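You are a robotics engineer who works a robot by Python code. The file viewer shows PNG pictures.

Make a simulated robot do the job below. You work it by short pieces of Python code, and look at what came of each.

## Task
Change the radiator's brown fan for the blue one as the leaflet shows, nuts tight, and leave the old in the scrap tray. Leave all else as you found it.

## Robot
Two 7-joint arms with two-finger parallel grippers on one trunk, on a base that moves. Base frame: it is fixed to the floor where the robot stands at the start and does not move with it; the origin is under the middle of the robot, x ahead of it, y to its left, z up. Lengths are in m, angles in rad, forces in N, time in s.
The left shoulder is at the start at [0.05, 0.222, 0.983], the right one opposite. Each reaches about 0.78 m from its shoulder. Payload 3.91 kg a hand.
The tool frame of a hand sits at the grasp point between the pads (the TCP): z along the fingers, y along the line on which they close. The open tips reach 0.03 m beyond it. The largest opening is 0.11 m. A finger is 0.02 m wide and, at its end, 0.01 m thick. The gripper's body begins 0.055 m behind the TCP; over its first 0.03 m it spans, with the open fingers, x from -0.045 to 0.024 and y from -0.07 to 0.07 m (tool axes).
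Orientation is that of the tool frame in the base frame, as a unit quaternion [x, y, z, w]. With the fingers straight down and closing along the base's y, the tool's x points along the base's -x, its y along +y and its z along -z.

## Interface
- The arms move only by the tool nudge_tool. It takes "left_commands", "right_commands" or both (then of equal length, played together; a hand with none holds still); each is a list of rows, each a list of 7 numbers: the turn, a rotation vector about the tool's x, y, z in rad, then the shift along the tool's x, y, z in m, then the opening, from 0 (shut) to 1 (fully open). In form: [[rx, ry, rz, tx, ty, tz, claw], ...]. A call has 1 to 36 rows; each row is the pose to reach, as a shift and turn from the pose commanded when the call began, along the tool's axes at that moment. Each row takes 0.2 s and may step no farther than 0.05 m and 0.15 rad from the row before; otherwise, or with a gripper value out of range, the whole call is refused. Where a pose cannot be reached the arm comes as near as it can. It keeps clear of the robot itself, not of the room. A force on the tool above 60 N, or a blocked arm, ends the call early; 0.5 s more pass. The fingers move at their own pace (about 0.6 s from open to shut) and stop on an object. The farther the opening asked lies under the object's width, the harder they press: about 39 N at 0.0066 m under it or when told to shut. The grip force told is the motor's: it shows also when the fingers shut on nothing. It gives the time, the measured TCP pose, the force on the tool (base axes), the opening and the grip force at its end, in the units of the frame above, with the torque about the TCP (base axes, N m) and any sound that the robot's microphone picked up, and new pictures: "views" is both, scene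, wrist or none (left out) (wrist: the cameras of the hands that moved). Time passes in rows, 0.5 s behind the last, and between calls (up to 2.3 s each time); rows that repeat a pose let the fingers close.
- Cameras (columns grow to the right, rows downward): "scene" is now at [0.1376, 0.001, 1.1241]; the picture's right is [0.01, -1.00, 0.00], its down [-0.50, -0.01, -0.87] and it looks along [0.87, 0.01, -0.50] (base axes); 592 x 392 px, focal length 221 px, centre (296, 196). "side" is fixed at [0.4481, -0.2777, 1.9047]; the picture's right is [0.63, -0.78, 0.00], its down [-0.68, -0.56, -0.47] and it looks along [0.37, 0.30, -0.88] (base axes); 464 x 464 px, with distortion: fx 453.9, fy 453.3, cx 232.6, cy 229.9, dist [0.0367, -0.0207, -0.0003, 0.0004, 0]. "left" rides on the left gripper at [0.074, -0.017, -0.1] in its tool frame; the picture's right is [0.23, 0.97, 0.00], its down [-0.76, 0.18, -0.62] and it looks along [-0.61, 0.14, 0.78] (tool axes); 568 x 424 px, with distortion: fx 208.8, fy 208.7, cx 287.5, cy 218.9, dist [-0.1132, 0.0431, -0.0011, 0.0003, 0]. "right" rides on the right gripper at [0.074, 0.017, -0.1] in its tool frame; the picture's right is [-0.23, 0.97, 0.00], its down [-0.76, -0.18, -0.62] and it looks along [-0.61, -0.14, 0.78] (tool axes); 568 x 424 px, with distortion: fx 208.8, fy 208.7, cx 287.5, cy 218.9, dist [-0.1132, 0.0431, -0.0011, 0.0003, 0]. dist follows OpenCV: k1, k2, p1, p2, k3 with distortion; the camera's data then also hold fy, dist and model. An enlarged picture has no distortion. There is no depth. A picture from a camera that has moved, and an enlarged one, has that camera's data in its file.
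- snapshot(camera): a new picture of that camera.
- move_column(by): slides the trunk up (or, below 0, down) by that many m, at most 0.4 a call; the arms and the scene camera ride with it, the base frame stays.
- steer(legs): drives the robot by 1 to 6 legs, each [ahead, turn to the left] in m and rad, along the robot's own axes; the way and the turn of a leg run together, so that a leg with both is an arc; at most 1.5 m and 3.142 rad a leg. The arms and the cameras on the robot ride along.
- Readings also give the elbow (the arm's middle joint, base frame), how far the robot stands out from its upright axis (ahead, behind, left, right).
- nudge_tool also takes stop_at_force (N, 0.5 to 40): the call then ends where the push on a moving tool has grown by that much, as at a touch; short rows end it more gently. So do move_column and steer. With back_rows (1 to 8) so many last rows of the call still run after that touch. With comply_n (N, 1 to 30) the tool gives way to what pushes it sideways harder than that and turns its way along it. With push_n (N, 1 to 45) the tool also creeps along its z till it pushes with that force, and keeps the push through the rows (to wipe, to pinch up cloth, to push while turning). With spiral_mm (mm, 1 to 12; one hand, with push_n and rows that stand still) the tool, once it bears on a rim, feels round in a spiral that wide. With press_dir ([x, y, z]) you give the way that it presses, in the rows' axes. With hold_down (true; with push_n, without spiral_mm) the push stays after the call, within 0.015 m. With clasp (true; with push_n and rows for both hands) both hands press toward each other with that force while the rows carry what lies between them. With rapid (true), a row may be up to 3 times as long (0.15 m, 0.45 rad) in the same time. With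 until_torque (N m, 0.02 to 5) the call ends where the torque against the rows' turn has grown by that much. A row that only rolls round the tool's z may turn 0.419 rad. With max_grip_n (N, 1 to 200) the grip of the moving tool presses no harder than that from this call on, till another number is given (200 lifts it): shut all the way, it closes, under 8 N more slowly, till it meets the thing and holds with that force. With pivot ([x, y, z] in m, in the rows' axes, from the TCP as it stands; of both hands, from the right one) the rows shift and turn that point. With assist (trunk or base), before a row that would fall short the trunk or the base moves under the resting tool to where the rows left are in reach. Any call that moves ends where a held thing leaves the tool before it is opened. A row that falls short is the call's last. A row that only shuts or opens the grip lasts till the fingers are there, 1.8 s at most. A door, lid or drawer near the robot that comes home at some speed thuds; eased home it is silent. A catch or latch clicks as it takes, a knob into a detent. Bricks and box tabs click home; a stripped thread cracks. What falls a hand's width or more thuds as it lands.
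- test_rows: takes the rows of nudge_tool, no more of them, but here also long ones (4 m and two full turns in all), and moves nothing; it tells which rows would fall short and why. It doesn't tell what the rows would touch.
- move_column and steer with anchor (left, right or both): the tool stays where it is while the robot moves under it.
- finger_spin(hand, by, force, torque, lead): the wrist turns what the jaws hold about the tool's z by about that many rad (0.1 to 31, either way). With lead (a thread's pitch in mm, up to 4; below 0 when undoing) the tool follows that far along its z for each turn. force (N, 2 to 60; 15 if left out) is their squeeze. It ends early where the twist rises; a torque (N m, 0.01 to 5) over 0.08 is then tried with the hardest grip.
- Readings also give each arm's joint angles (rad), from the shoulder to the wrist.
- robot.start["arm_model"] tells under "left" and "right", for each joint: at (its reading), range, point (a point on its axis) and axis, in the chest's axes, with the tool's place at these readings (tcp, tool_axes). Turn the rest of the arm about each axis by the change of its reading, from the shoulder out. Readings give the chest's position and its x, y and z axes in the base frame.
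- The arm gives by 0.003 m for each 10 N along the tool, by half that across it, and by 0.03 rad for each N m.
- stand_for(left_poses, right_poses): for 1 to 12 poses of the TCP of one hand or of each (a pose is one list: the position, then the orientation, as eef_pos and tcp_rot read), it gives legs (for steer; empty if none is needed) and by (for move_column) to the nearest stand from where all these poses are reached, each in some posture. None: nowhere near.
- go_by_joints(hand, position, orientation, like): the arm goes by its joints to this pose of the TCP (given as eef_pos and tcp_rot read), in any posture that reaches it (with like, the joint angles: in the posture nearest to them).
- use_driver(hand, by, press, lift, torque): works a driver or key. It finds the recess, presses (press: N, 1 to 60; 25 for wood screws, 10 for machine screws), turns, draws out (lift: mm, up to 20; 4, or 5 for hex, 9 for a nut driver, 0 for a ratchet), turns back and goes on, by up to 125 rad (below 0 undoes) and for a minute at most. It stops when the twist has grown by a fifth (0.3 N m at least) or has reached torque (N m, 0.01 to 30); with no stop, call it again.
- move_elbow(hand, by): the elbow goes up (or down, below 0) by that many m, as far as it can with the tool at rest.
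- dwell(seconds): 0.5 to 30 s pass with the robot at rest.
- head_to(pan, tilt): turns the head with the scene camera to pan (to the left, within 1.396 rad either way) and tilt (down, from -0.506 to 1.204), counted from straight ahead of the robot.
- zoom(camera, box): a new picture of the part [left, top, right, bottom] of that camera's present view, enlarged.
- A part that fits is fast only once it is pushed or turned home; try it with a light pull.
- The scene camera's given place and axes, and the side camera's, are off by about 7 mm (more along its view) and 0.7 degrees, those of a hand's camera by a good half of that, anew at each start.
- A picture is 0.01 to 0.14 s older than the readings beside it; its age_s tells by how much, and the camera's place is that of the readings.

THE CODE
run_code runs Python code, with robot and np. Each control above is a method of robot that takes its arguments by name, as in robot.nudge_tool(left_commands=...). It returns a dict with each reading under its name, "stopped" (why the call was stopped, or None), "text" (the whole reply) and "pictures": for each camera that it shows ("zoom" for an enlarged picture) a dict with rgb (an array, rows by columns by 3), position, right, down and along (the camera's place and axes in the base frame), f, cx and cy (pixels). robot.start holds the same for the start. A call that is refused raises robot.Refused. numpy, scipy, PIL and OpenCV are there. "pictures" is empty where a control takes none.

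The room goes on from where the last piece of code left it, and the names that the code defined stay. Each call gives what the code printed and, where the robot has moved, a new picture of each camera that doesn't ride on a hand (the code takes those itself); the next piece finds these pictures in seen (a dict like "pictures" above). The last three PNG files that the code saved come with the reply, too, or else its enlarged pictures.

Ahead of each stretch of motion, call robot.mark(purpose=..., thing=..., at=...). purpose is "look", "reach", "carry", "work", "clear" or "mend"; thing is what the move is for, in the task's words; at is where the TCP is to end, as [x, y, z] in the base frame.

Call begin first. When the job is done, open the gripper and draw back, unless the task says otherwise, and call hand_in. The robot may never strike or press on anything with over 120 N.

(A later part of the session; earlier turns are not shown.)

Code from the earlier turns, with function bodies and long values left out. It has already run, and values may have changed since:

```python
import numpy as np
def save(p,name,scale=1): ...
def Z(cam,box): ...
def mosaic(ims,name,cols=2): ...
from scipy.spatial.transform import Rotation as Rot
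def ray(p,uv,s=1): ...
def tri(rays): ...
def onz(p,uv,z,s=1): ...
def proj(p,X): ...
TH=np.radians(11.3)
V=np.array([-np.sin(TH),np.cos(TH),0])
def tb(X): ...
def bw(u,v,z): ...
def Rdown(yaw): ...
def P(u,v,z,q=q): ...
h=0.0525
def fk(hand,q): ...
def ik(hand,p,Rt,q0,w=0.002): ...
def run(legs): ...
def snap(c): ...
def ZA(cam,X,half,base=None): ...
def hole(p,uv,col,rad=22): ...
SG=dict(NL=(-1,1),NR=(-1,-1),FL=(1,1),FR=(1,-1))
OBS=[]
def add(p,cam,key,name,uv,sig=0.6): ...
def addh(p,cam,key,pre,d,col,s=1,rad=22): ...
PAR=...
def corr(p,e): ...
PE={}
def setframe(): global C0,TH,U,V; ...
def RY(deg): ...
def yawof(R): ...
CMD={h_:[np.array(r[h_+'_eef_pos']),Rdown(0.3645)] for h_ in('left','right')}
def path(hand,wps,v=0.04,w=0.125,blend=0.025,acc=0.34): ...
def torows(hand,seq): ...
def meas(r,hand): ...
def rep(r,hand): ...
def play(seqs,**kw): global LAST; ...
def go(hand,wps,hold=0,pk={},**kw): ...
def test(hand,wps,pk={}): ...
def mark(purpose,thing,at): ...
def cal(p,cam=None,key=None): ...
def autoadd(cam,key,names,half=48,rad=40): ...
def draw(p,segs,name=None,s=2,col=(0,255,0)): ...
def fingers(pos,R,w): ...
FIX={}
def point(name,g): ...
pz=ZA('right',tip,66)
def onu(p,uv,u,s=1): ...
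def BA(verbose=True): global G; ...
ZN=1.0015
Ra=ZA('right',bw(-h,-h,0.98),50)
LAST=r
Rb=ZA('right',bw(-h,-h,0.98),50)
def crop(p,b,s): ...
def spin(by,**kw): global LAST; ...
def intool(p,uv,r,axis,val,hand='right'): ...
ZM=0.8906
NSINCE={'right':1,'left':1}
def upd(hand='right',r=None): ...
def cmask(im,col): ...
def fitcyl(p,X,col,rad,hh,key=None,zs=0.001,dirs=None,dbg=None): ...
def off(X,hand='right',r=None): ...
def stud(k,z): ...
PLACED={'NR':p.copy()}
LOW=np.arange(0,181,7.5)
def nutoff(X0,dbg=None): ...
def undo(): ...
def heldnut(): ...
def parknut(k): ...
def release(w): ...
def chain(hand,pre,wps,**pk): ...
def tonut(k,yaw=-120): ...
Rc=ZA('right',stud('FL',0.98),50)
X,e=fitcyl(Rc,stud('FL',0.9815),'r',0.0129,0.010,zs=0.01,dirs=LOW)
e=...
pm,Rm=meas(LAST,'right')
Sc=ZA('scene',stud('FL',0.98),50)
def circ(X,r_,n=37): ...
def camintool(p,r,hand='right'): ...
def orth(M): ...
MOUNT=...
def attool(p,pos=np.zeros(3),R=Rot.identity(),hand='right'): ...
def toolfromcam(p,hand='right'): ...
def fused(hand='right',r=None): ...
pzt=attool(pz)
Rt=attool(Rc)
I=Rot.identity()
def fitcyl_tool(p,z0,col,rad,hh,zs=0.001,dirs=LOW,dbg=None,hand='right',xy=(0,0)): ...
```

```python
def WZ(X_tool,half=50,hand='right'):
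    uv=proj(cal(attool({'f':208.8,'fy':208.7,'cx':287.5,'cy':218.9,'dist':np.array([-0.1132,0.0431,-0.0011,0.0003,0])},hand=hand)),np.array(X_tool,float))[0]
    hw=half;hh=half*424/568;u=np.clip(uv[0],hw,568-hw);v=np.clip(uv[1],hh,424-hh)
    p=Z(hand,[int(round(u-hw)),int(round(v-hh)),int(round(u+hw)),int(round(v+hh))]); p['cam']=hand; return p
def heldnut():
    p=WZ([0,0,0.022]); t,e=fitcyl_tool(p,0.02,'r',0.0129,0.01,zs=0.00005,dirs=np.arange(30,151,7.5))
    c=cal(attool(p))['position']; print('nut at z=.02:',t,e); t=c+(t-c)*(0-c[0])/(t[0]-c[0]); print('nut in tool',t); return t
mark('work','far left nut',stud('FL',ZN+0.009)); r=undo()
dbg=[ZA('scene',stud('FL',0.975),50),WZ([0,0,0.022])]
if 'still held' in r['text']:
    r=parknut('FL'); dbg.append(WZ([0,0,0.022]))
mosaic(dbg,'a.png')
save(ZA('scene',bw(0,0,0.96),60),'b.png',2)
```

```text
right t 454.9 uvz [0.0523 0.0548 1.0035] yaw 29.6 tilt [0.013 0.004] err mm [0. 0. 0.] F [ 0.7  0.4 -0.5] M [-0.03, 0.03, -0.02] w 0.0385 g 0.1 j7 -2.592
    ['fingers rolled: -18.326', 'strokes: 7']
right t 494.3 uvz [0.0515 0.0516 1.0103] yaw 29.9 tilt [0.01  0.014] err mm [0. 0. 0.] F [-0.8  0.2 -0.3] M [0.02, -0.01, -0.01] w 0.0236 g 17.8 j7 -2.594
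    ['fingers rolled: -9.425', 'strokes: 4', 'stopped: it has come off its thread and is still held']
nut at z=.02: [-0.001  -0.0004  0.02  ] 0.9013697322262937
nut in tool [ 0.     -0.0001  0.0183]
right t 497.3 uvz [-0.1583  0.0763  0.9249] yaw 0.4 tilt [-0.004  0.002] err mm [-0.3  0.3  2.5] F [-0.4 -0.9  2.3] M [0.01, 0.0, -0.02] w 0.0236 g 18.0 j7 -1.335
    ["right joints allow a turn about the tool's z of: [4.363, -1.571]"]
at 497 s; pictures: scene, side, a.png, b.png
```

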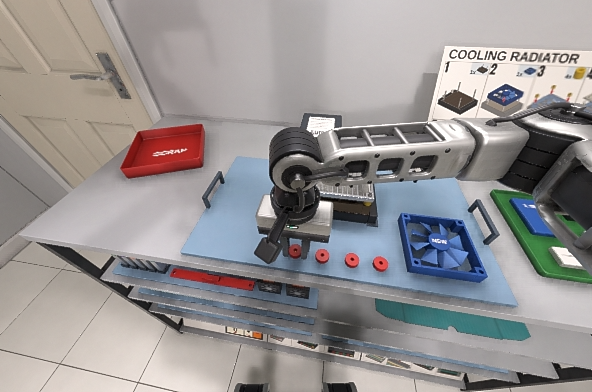

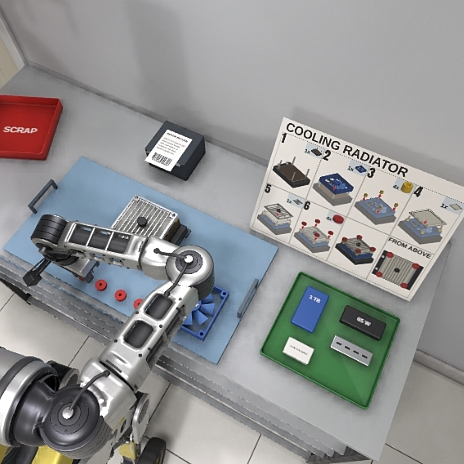

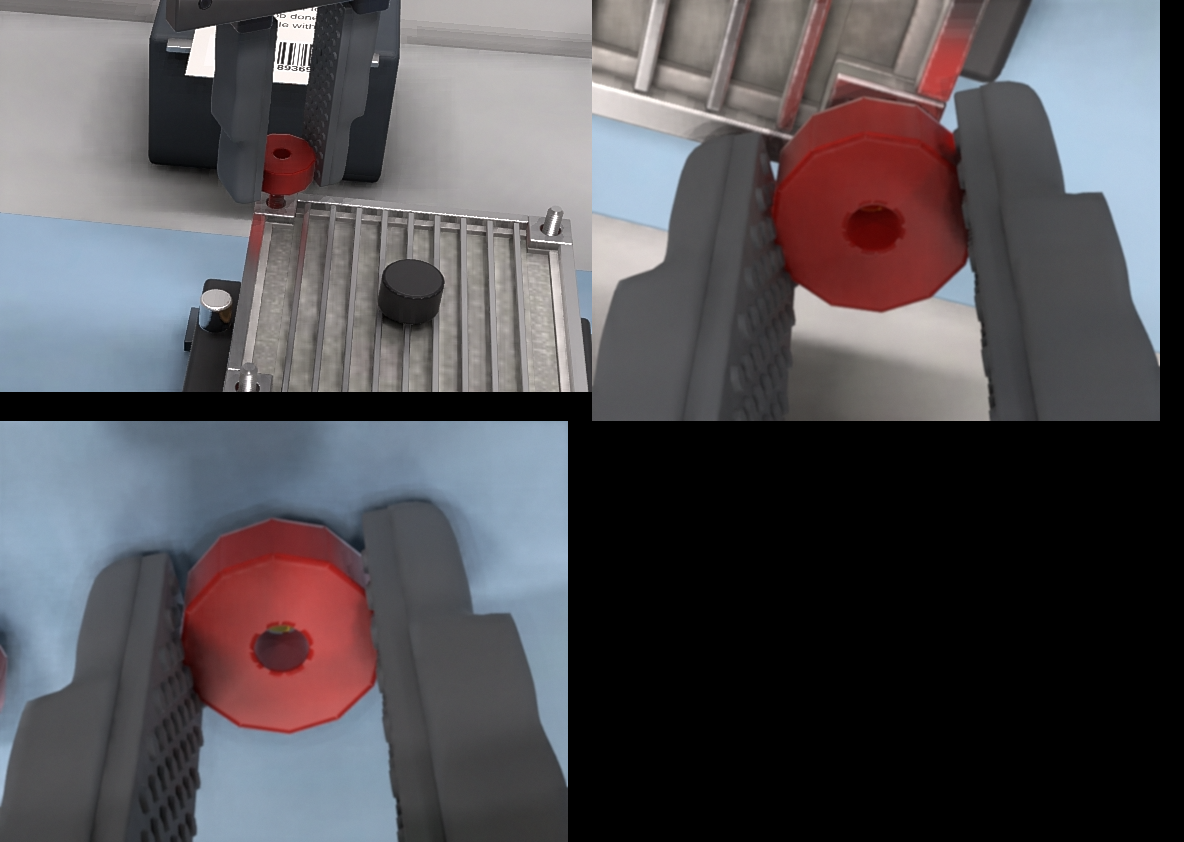

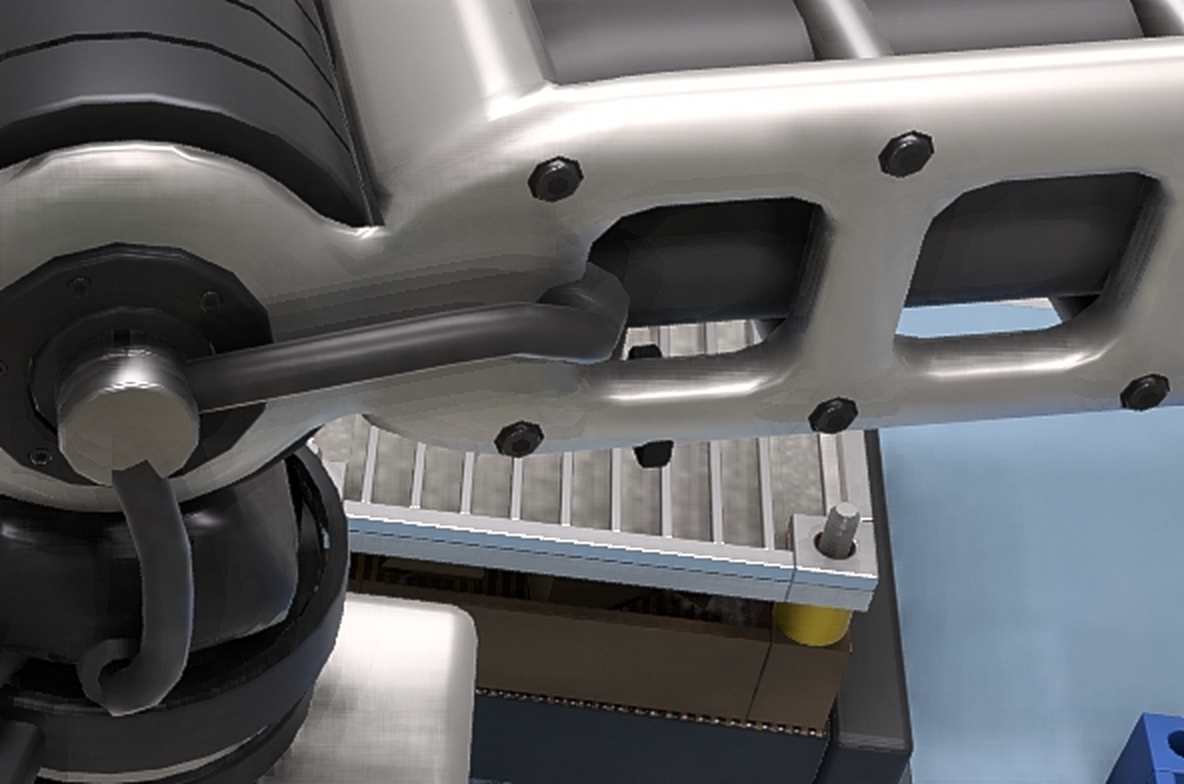

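```python
def upd(hand='right',r=None):
    p,R=fused(hand,r); NSINCE[hand]+=1; k=max(1/NSINCE[hand],0.3)
    CMD[hand]=[CMD[hand][0]+k*(p-CMD[hand][0]), CMD[hand][1]*Rot.from_rotvec(k*(CMD[hand][1].inv()*R).as_rotvec())]
    print('  fused uvz',tb(p),'cmd est',tb(CMD[hand][0]))
p=CMD['right'][0]; q=tb(p); ZK=1.0
mark('reach','grille',bw(0,0,ZK))
r=play({'right':chain('right',release(0.036),[(p+[0,0,0.03],None,None),(bw(q[0]+0.012,q[1],1.04),RY(0),0.034),(bw(0,0,1.04),RY(0),None),(bw(0,0,1.02),None,None),(bw(0,0,ZK),None,0.032,0.02)])}); upd()
pk_=WZ([0,0,0.022],60); 
def tcirc(t,r_,n=37): a=np.linspace(0,2*np.pi,n); return np.array(t)+np.c_[np.cos(a),np.sin(a),0*a]*r_
draw(cal(attool(pk_)),[tcirc([0,0,ZK-0.979],0.011)]+fingers(np.zeros(3),I,0.032),'a.png',2)
save(snap('right'),'b.png',2); save(ZA('scene',bw(0,0,0.96),60),'c.png',2)
```

```text
right t 500.5 uvz [ 0.001  -0.002   0.9978] yaw -0.1 tilt [0.    0.004] err mm [ 1.  -2.  -2.2] F [-0.3 -0.  -0.3] M [0.02, -0.02, 0.02] w 0.0328 g 0.1 j7 -1.913
    ["right joints allow a turn about the tool's z of: [4.887, -1.047]"]
  fused uvz [ 0.0007 -0.0012  0.9986] cmd est [ 0.0002 -0.0004  0.9995]
at 501 s; pictures: scene, side, a.png, b.png, c.png
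```

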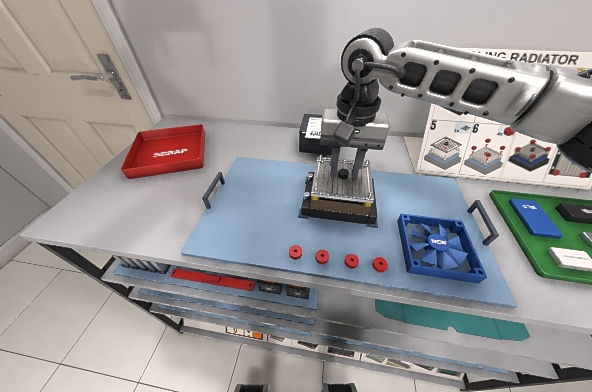

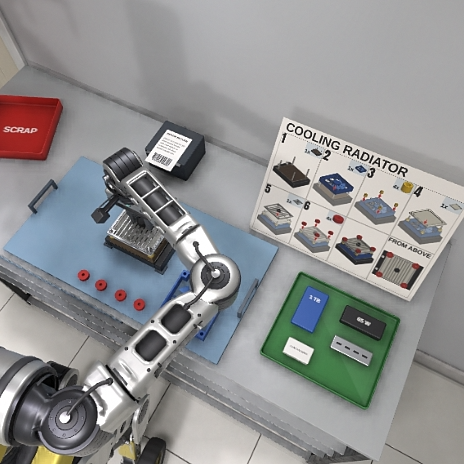

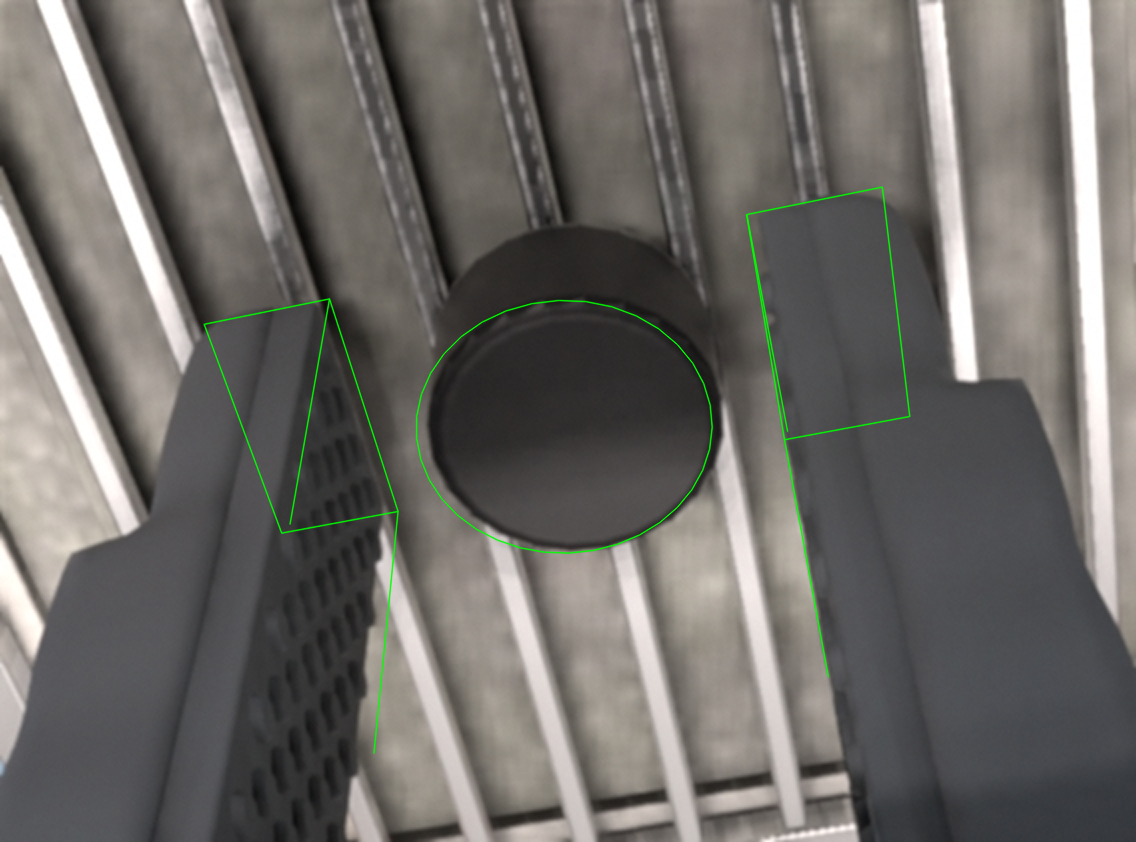

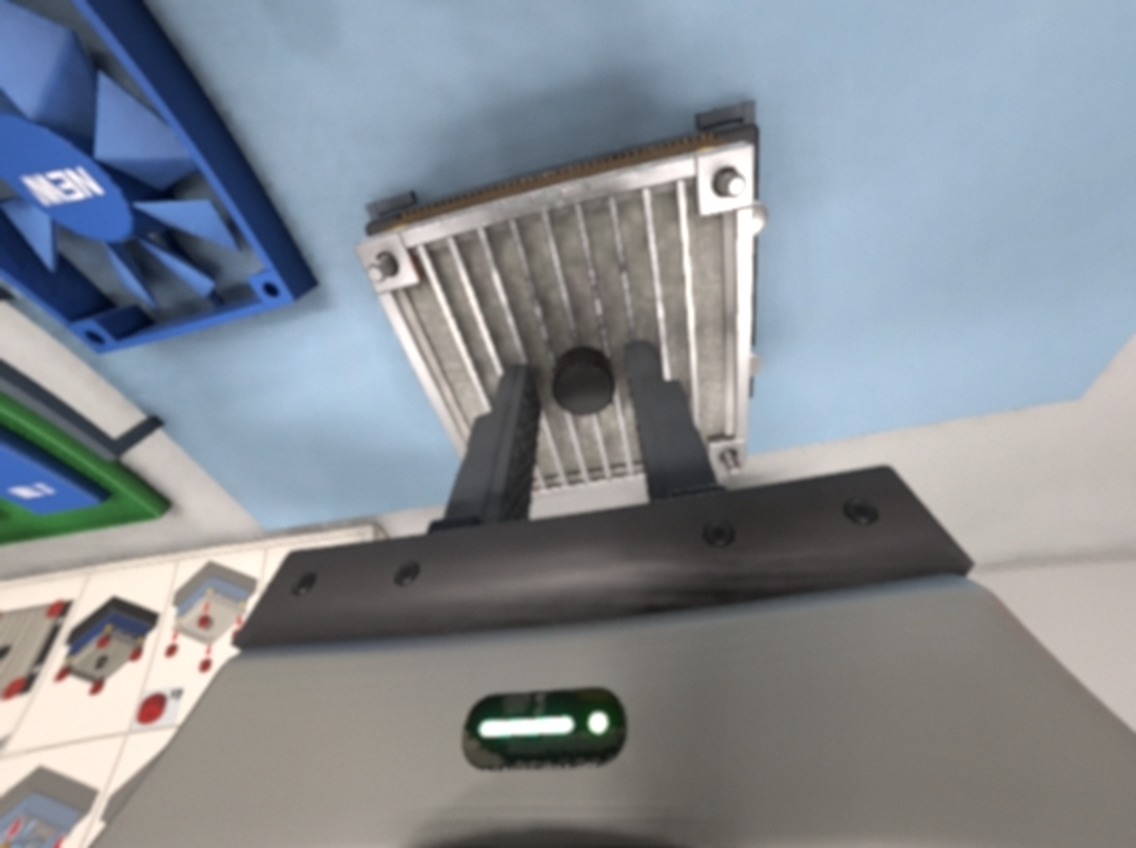

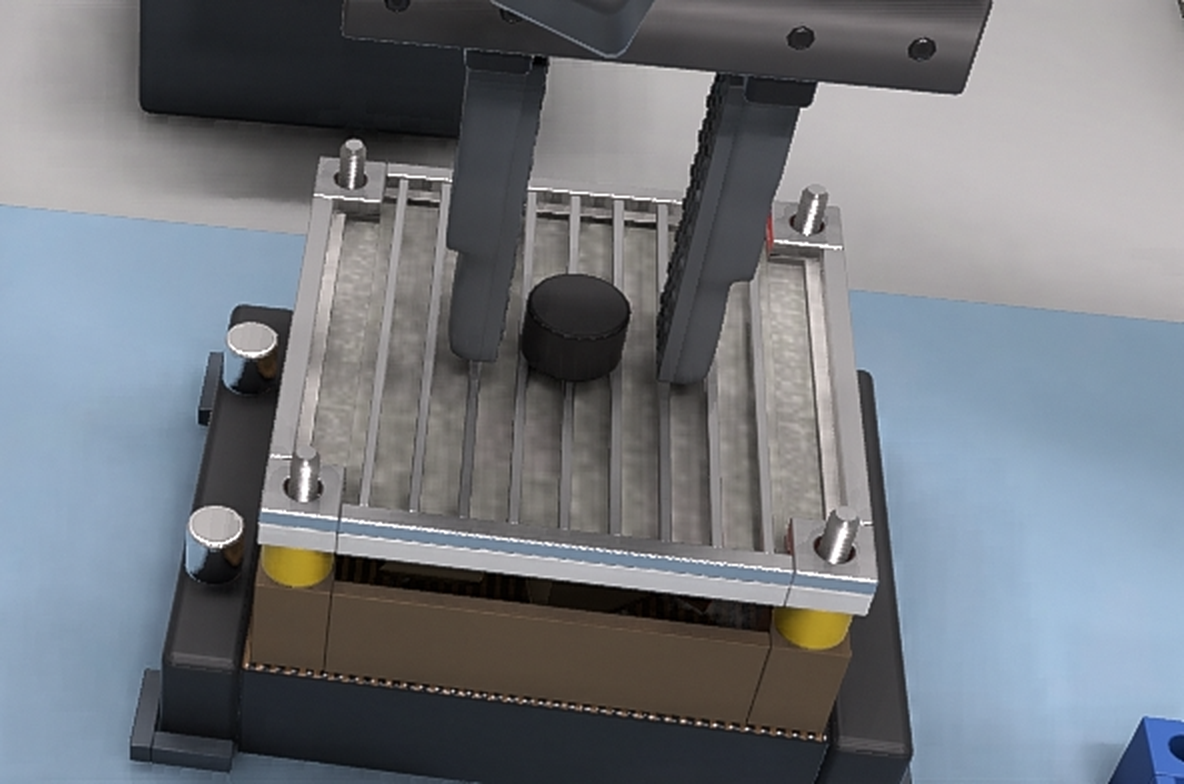

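```python
p,R0=CMD['right']; p=p+0.0007*V
r=play({'right':[(p,R0,0.015/0.11)]*3}); upd()
REFG=dict(cmd=(CMD['right'][0].copy(),CMD['right'][1]),pics=[WZ([h,-h,0.03]),WZ([h,h,0.03]),WZ([-h,h,0.03])],scene=ZA('scene',bw(0,0,0.96),60))
GP=(0.05,-0.19); p=CMD['right'][0]; zg=p[2]-(0.964-ZM)-0.0005
mark('carry','grille',bw(*GP,zg))
if r['right_gripper_width']>0.018:
    r=go('right',[(p+[0,0,0.012],None,None,0.008),(p+[0,0,0.04],None,None),(bw(*GP,1.035),RY(0),None),(bw(*GP,zg+0.012),None,None),(bw(*GP,zg),None,None,0.008)],pk=dict(blend=0.02)); upd()
mosaic(REFG['pics']+[WZ([0,0,0.03],130)],'a.png'); SF=ZA('scene',bw(0,0,0.96),55); save(SF,'b.png',3)
```

```text
right t 501.7 uvz [-0.0002  0.      0.9994] yaw -0.2 tilt [0.003 0.006] err mm [-0.5 -0.3 -0.1] F [-1.   0.8 -0.3] M [-0.03, 0.01, 0.02] w 0.0207 g 38.5 j7 -1.909
    ["right joints allow a turn about the tool's z of: [4.887, -1.047]"]
  fused uvz [-0.0001  0.0001  0.9995] cmd est [0.0002 0.0002 0.9995]
right t 504.8 uvz [ 0.0512 -0.1898  0.9271] yaw -0.1 tilt [-0.    -0.002] err mm [1.2 0.2 1.5] F [ 1.1 -0.5  0.6] M [0.08, 0.05, -0.02] w 0.0207 g 38.3 j7 -2.379
    ["right joints allow a turn about the tool's z of: [5.411, -0.524]"]
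  fused uvz [ 0.0508 -0.1898  0.9268] cmd est [ 0.0502 -0.1899  0.926 ]
at 505 s; pictures: scene, side, a.png, b.png
```

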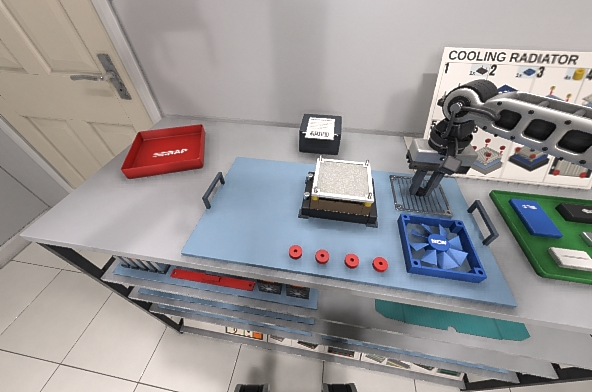

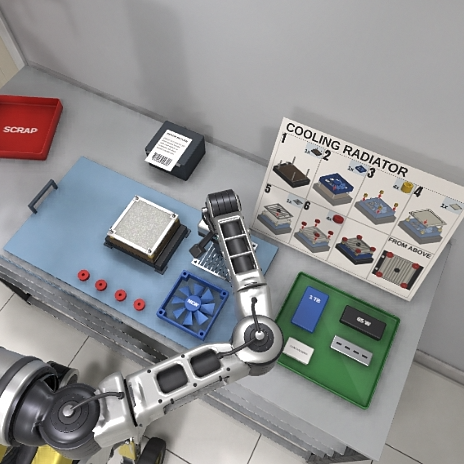

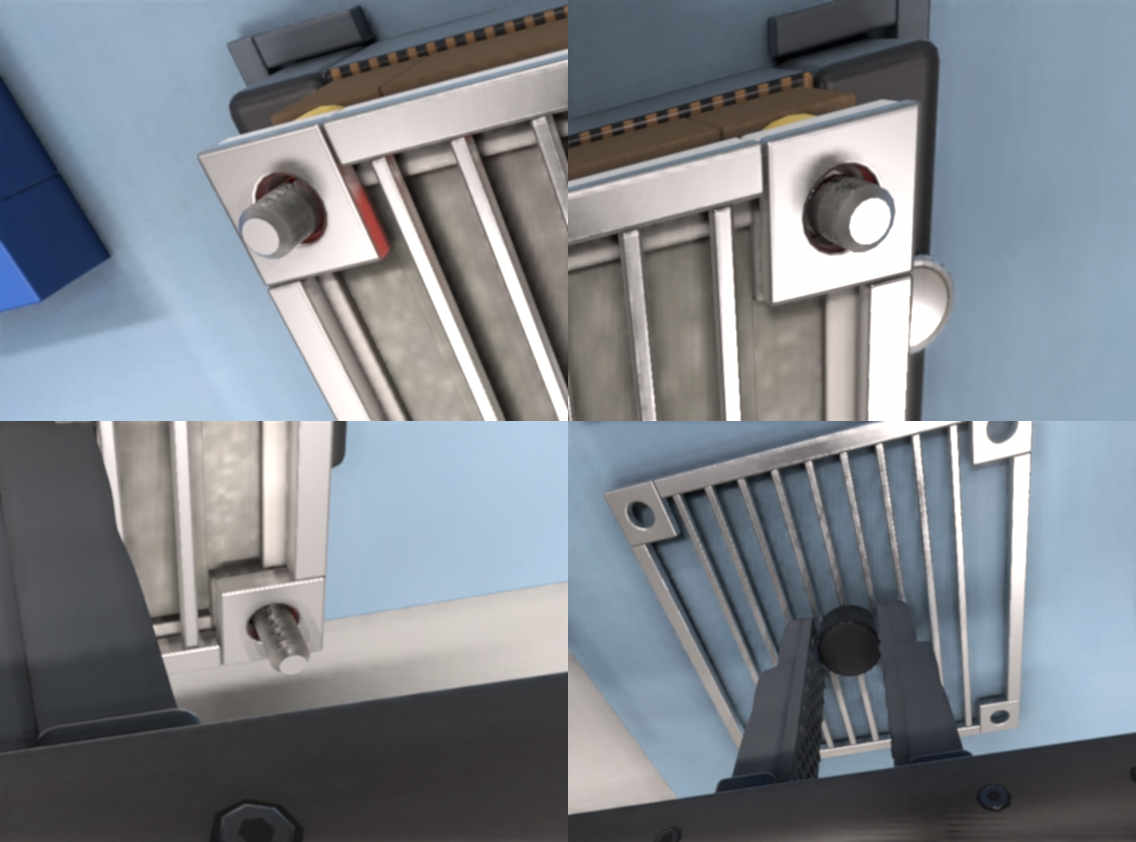

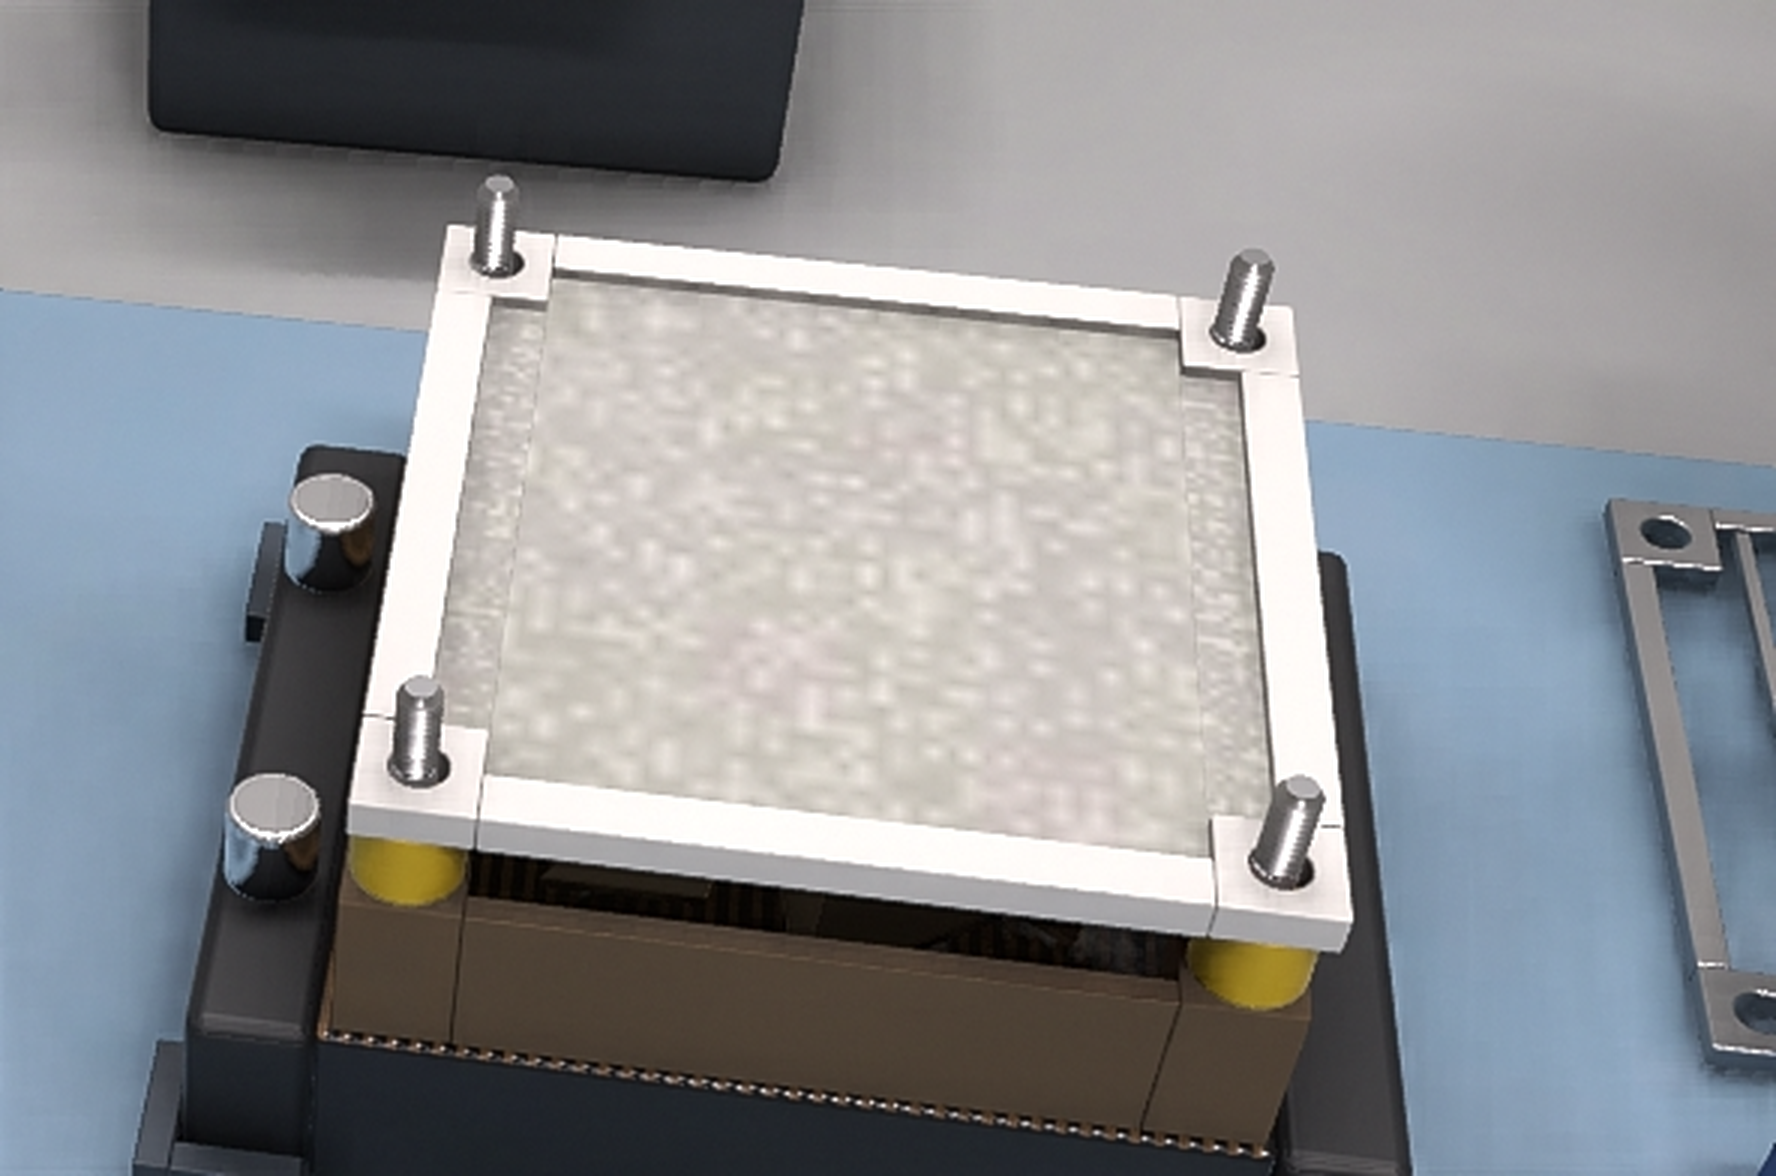

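```python
PAR['zs']=(0.977,1)
_point2=point
def point(name,g):
    if name[0]=='s' and name[1:] in SG:
        X=_point2('n'+name[1:],g); X[2]=g['zs']; return X
    return _point2(name,g)
for k,uv in dict(FL=(499,184),FR=(1254,258),NL=(420,686),NR=(1302,786)).items(): add(SF,'scene','s4','s'+k,np.array(uv)/3,0.6)
pg,Rg=REFG['cmd']; 
for p_,k,uv in zip(REFG['pics'],('NR','NL','FL'),((261.5,236.5),(303.5,221.5),(292.5,243.5))): add(attool(p_,bw(0,0.0001,0.9995),Rg),'right','r4','s'+k,uv,1.0)
BA(); print(PE['r4'],PE['s4'],tb([G['cx'],G['cy'],G['zs']]))
c=cal(SF,key='s4'); zt=G['zn']-0.0175
for nm,uv in dict(rimR_out_far=(1297,377),rimR_in_far=(1241,373),rimR_out_near=(1341,826),rimR_in_near=(1276,821),cFL=(447,225),cFR=(1292,309),cNR=(1352,918),cNL=(351,801)).items(): print(nm,tb(onz(c,uv,zt,3)))
mosaic([crop(SF,(270,75,420,135),7),crop(SF,(340,230,460,340),7)],'a.png',1)
```

```text
{'cx': (0.7143, 0.0005), 'cy': (0.2098, 0.0005), 'th': (0.1901, 0.0019), 'zn': (0.9808, 0.001), 'hp': (0.0526, 0.0001), 'fx': (0.652, 0.0006), 'fy': (0.004, 0.0006), 'fth': (0.1908, 0.002), 'zf': (0.9149, 0.001), 'zs': (0.9775, 0.001)}
left [ 0.0004 -0.0009  0.0029  0.0004  0.0027  0.0027] [0.0016 0.0019 0.0021 0.0031 0.0029 0.0028]
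right [-0.0026  0.0003 -0.0023 -0.0007  0.0054 -0.0092] [0.0003 0.0004 0.0009 0.0015 0.0018 0.0018]
scene [ 0.0036  0.0019 -0.0028 -0.0049  0.0031  0.008 ] [0.0009 0.0009 0.001  0.0012 0.0016 0.0014]
side [-0.0006  0.0025  0.002  -0.0034  0.0014  0.0052] [0.0034 0.0034 0.0019 0.0032 0.0032 0.002 ]
rms 0.2636893284613837 []
[-0.0001 -0.0002  0.0002 -0.0001  0.0004 -0.0006] [ 0.0001 -0.0002 -0.0002  0.0005  0.     -0.0006] [-0.0002  0.0001  0.9775]
rimR_out_far [ 0.0449 -0.0612  0.9633]
rimR_in_far [ 0.0446 -0.0535  0.9633]
rimR_out_near [-0.0441 -0.0609  0.9633]
rimR_in_near [-0.0445 -0.0531  0.9633]
cFL [0.061  0.0599 0.9633]
cFR [ 0.0607 -0.0614  0.9633]
cNR [-0.0596 -0.0611  0.9633]
cNL [-0.0597  0.0597  0.9633]
at 505 s; pictures: a.png
```

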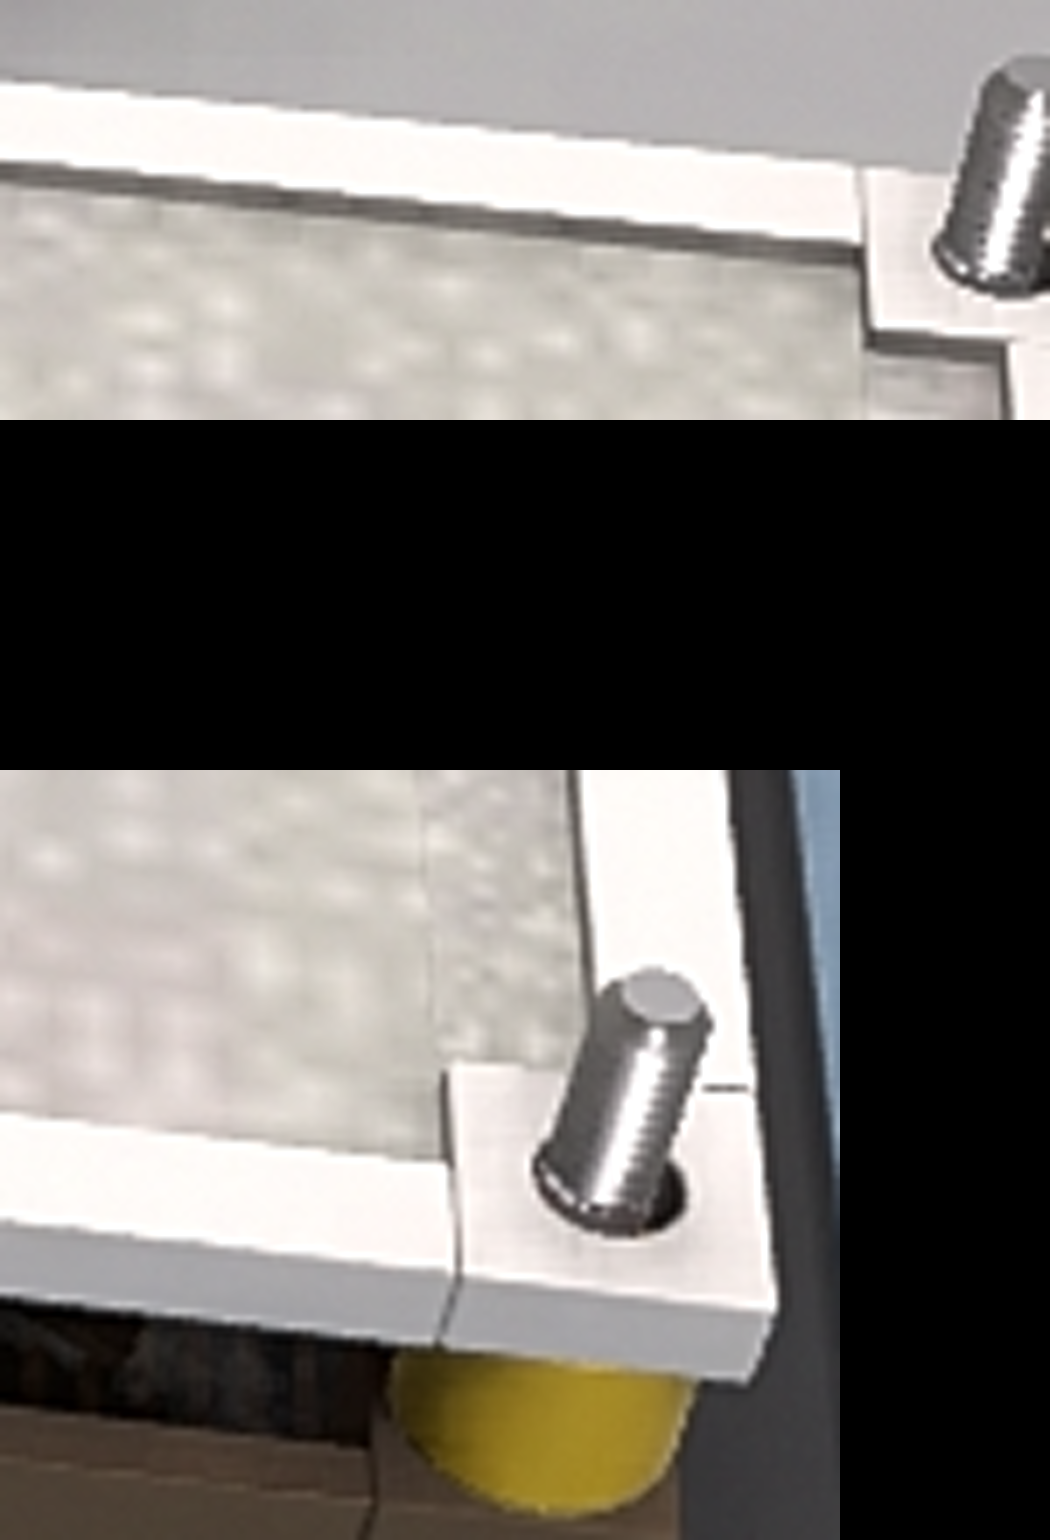

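```python
PLACED['grille']=(CMD['right'][0].copy(),CMD['right'][1])
p=CMD['right'][0]; q=tb(p); VR=-0.0571
mark('reach','filter',bw(0.0005,VR,0.9905))
r=play({'right':chain('right',release(0.032),[(p+[0,0,0.03],None,None),(bw(q[0]-0.005,q[1]+0.015,1.035),RY(0),0.026),(bw(0.0005,VR,1.035),RY(0),0.018),(bw(0.0005,VR,1.003),None,None),(bw(0.0005,VR,0.9905),None,None,0.005)])}); 
print(tb(fused()[0]))
pk_=WZ([0,0,0.028],50); save(pk_,'a.png',2); save(ZA('scene',bw(0,VR,0.965),50),'b.png',2)
```

```text
right t 508.2 uvz [ 0.0001 -0.0567  0.9923] yaw 0.4 tilt [-0.    -0.002] err mm [-0.4  0.4  1.8] F [ 0.1 -0.3  5.6] M [0.03, 0.03, -0.02] w 0.0181 g 0.2 j7 -1.986
    ["right joints allow a turn about the tool's z of: [4.887, -0.873]"]
[ 0.0005 -0.0568  0.9937]
at 508 s; pictures: scene, side, a.png, b.png
```

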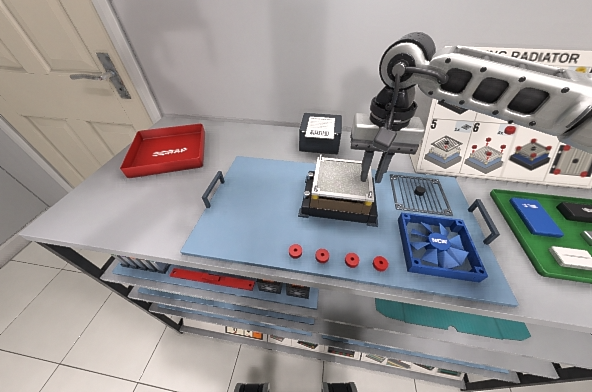

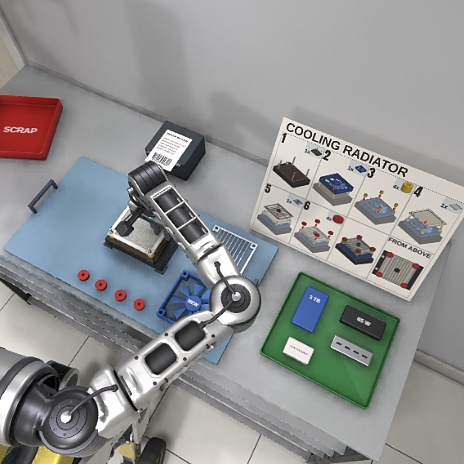

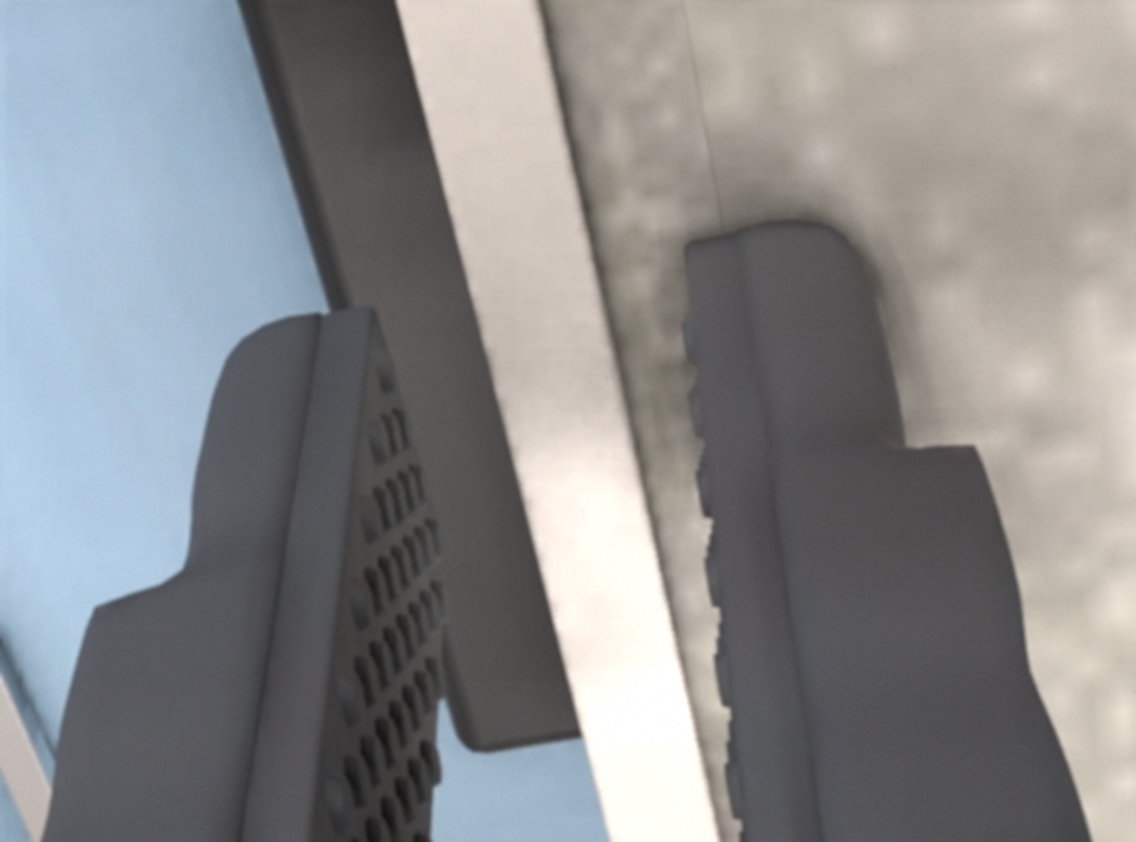

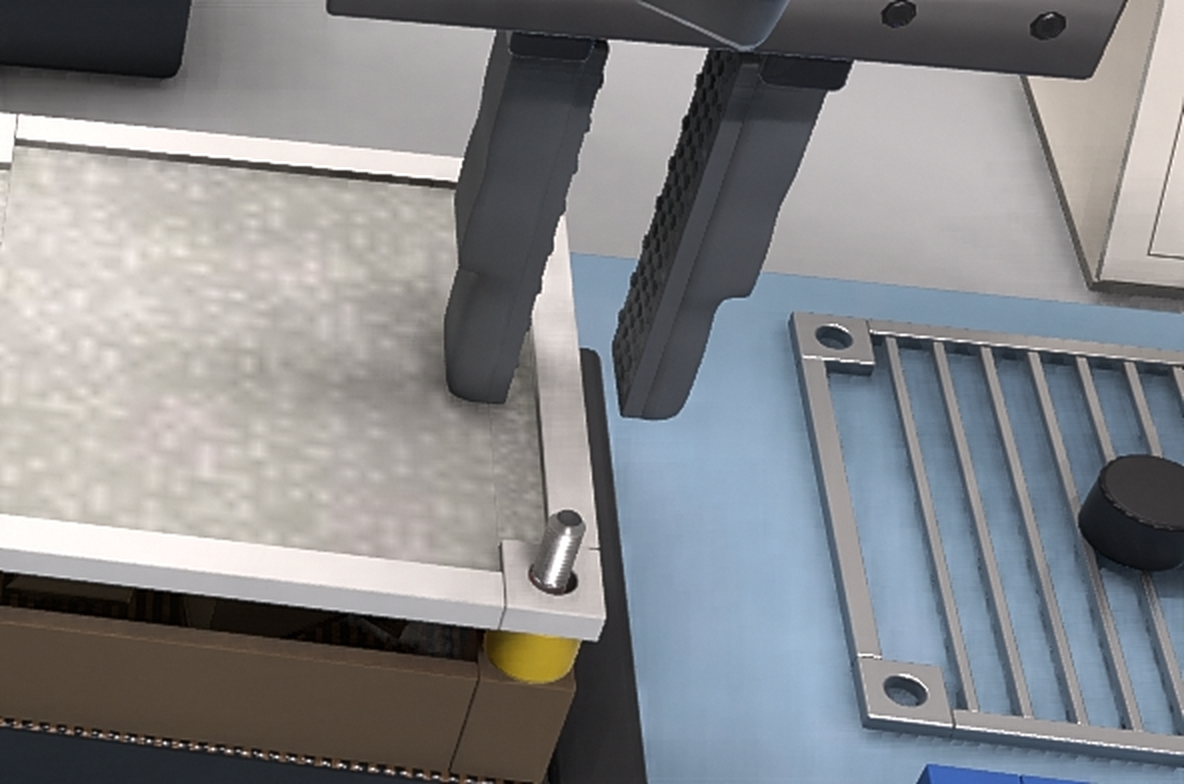

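```python
p,R0=CMD['right']
r=play({'right':[(p,R0,0.004/0.11)]*3})
REFF=dict(cmd=(p.copy(),R0),pics=[WZ([h,0.0046,0.028]),WZ([h,0.11,0.028]),WZ([0,0,0.028])],scene=ZA('scene',bw(0,0,0.96),55))
if r['right_gripper_width']>0.005:
    mark('carry','filter',p+[0,0,0.008])
    r=go('right',[(p+[0,0,0.008],None,None,0.003)])
mosaic(REFF['pics']+[WZ([0,0,0.028])],'a.png'); mosaic([REFF['scene'],ZA('scene',bw(0,0,0.96),55)],'b.png')
save(ZA('scene',bw(0,0,0.96),55),'c.png',2.5)
```

```text
right t 509.3 uvz [-0.0002 -0.0555  0.9926] yaw -0.1 tilt [-0.    -0.002] err mm [-0.7  1.6  2.1] F [-1.1  1.   6.5] M [0.07, -0.02, -0.03] w 0.0067 g 31.9 j7 -1.979
    ["right joints allow a turn about the tool's z of: [4.887, -0.873]"]
right t 510.2 uvz [ 0.     -0.057   0.9981] yaw 0.0 tilt [-0.003 -0.006] err mm [-0.5  0.1 -0.4] F [ 0.2  0.7 -0.2] M [-0.01, 0.0, 0.05] w 0.0067 g 32.5 j7 -1.979
    ["right joints allow a turn about the tool's z of: [4.887, -0.873]"]
at 510 s; pictures: scene, side, a.png, b.png, c.png
```

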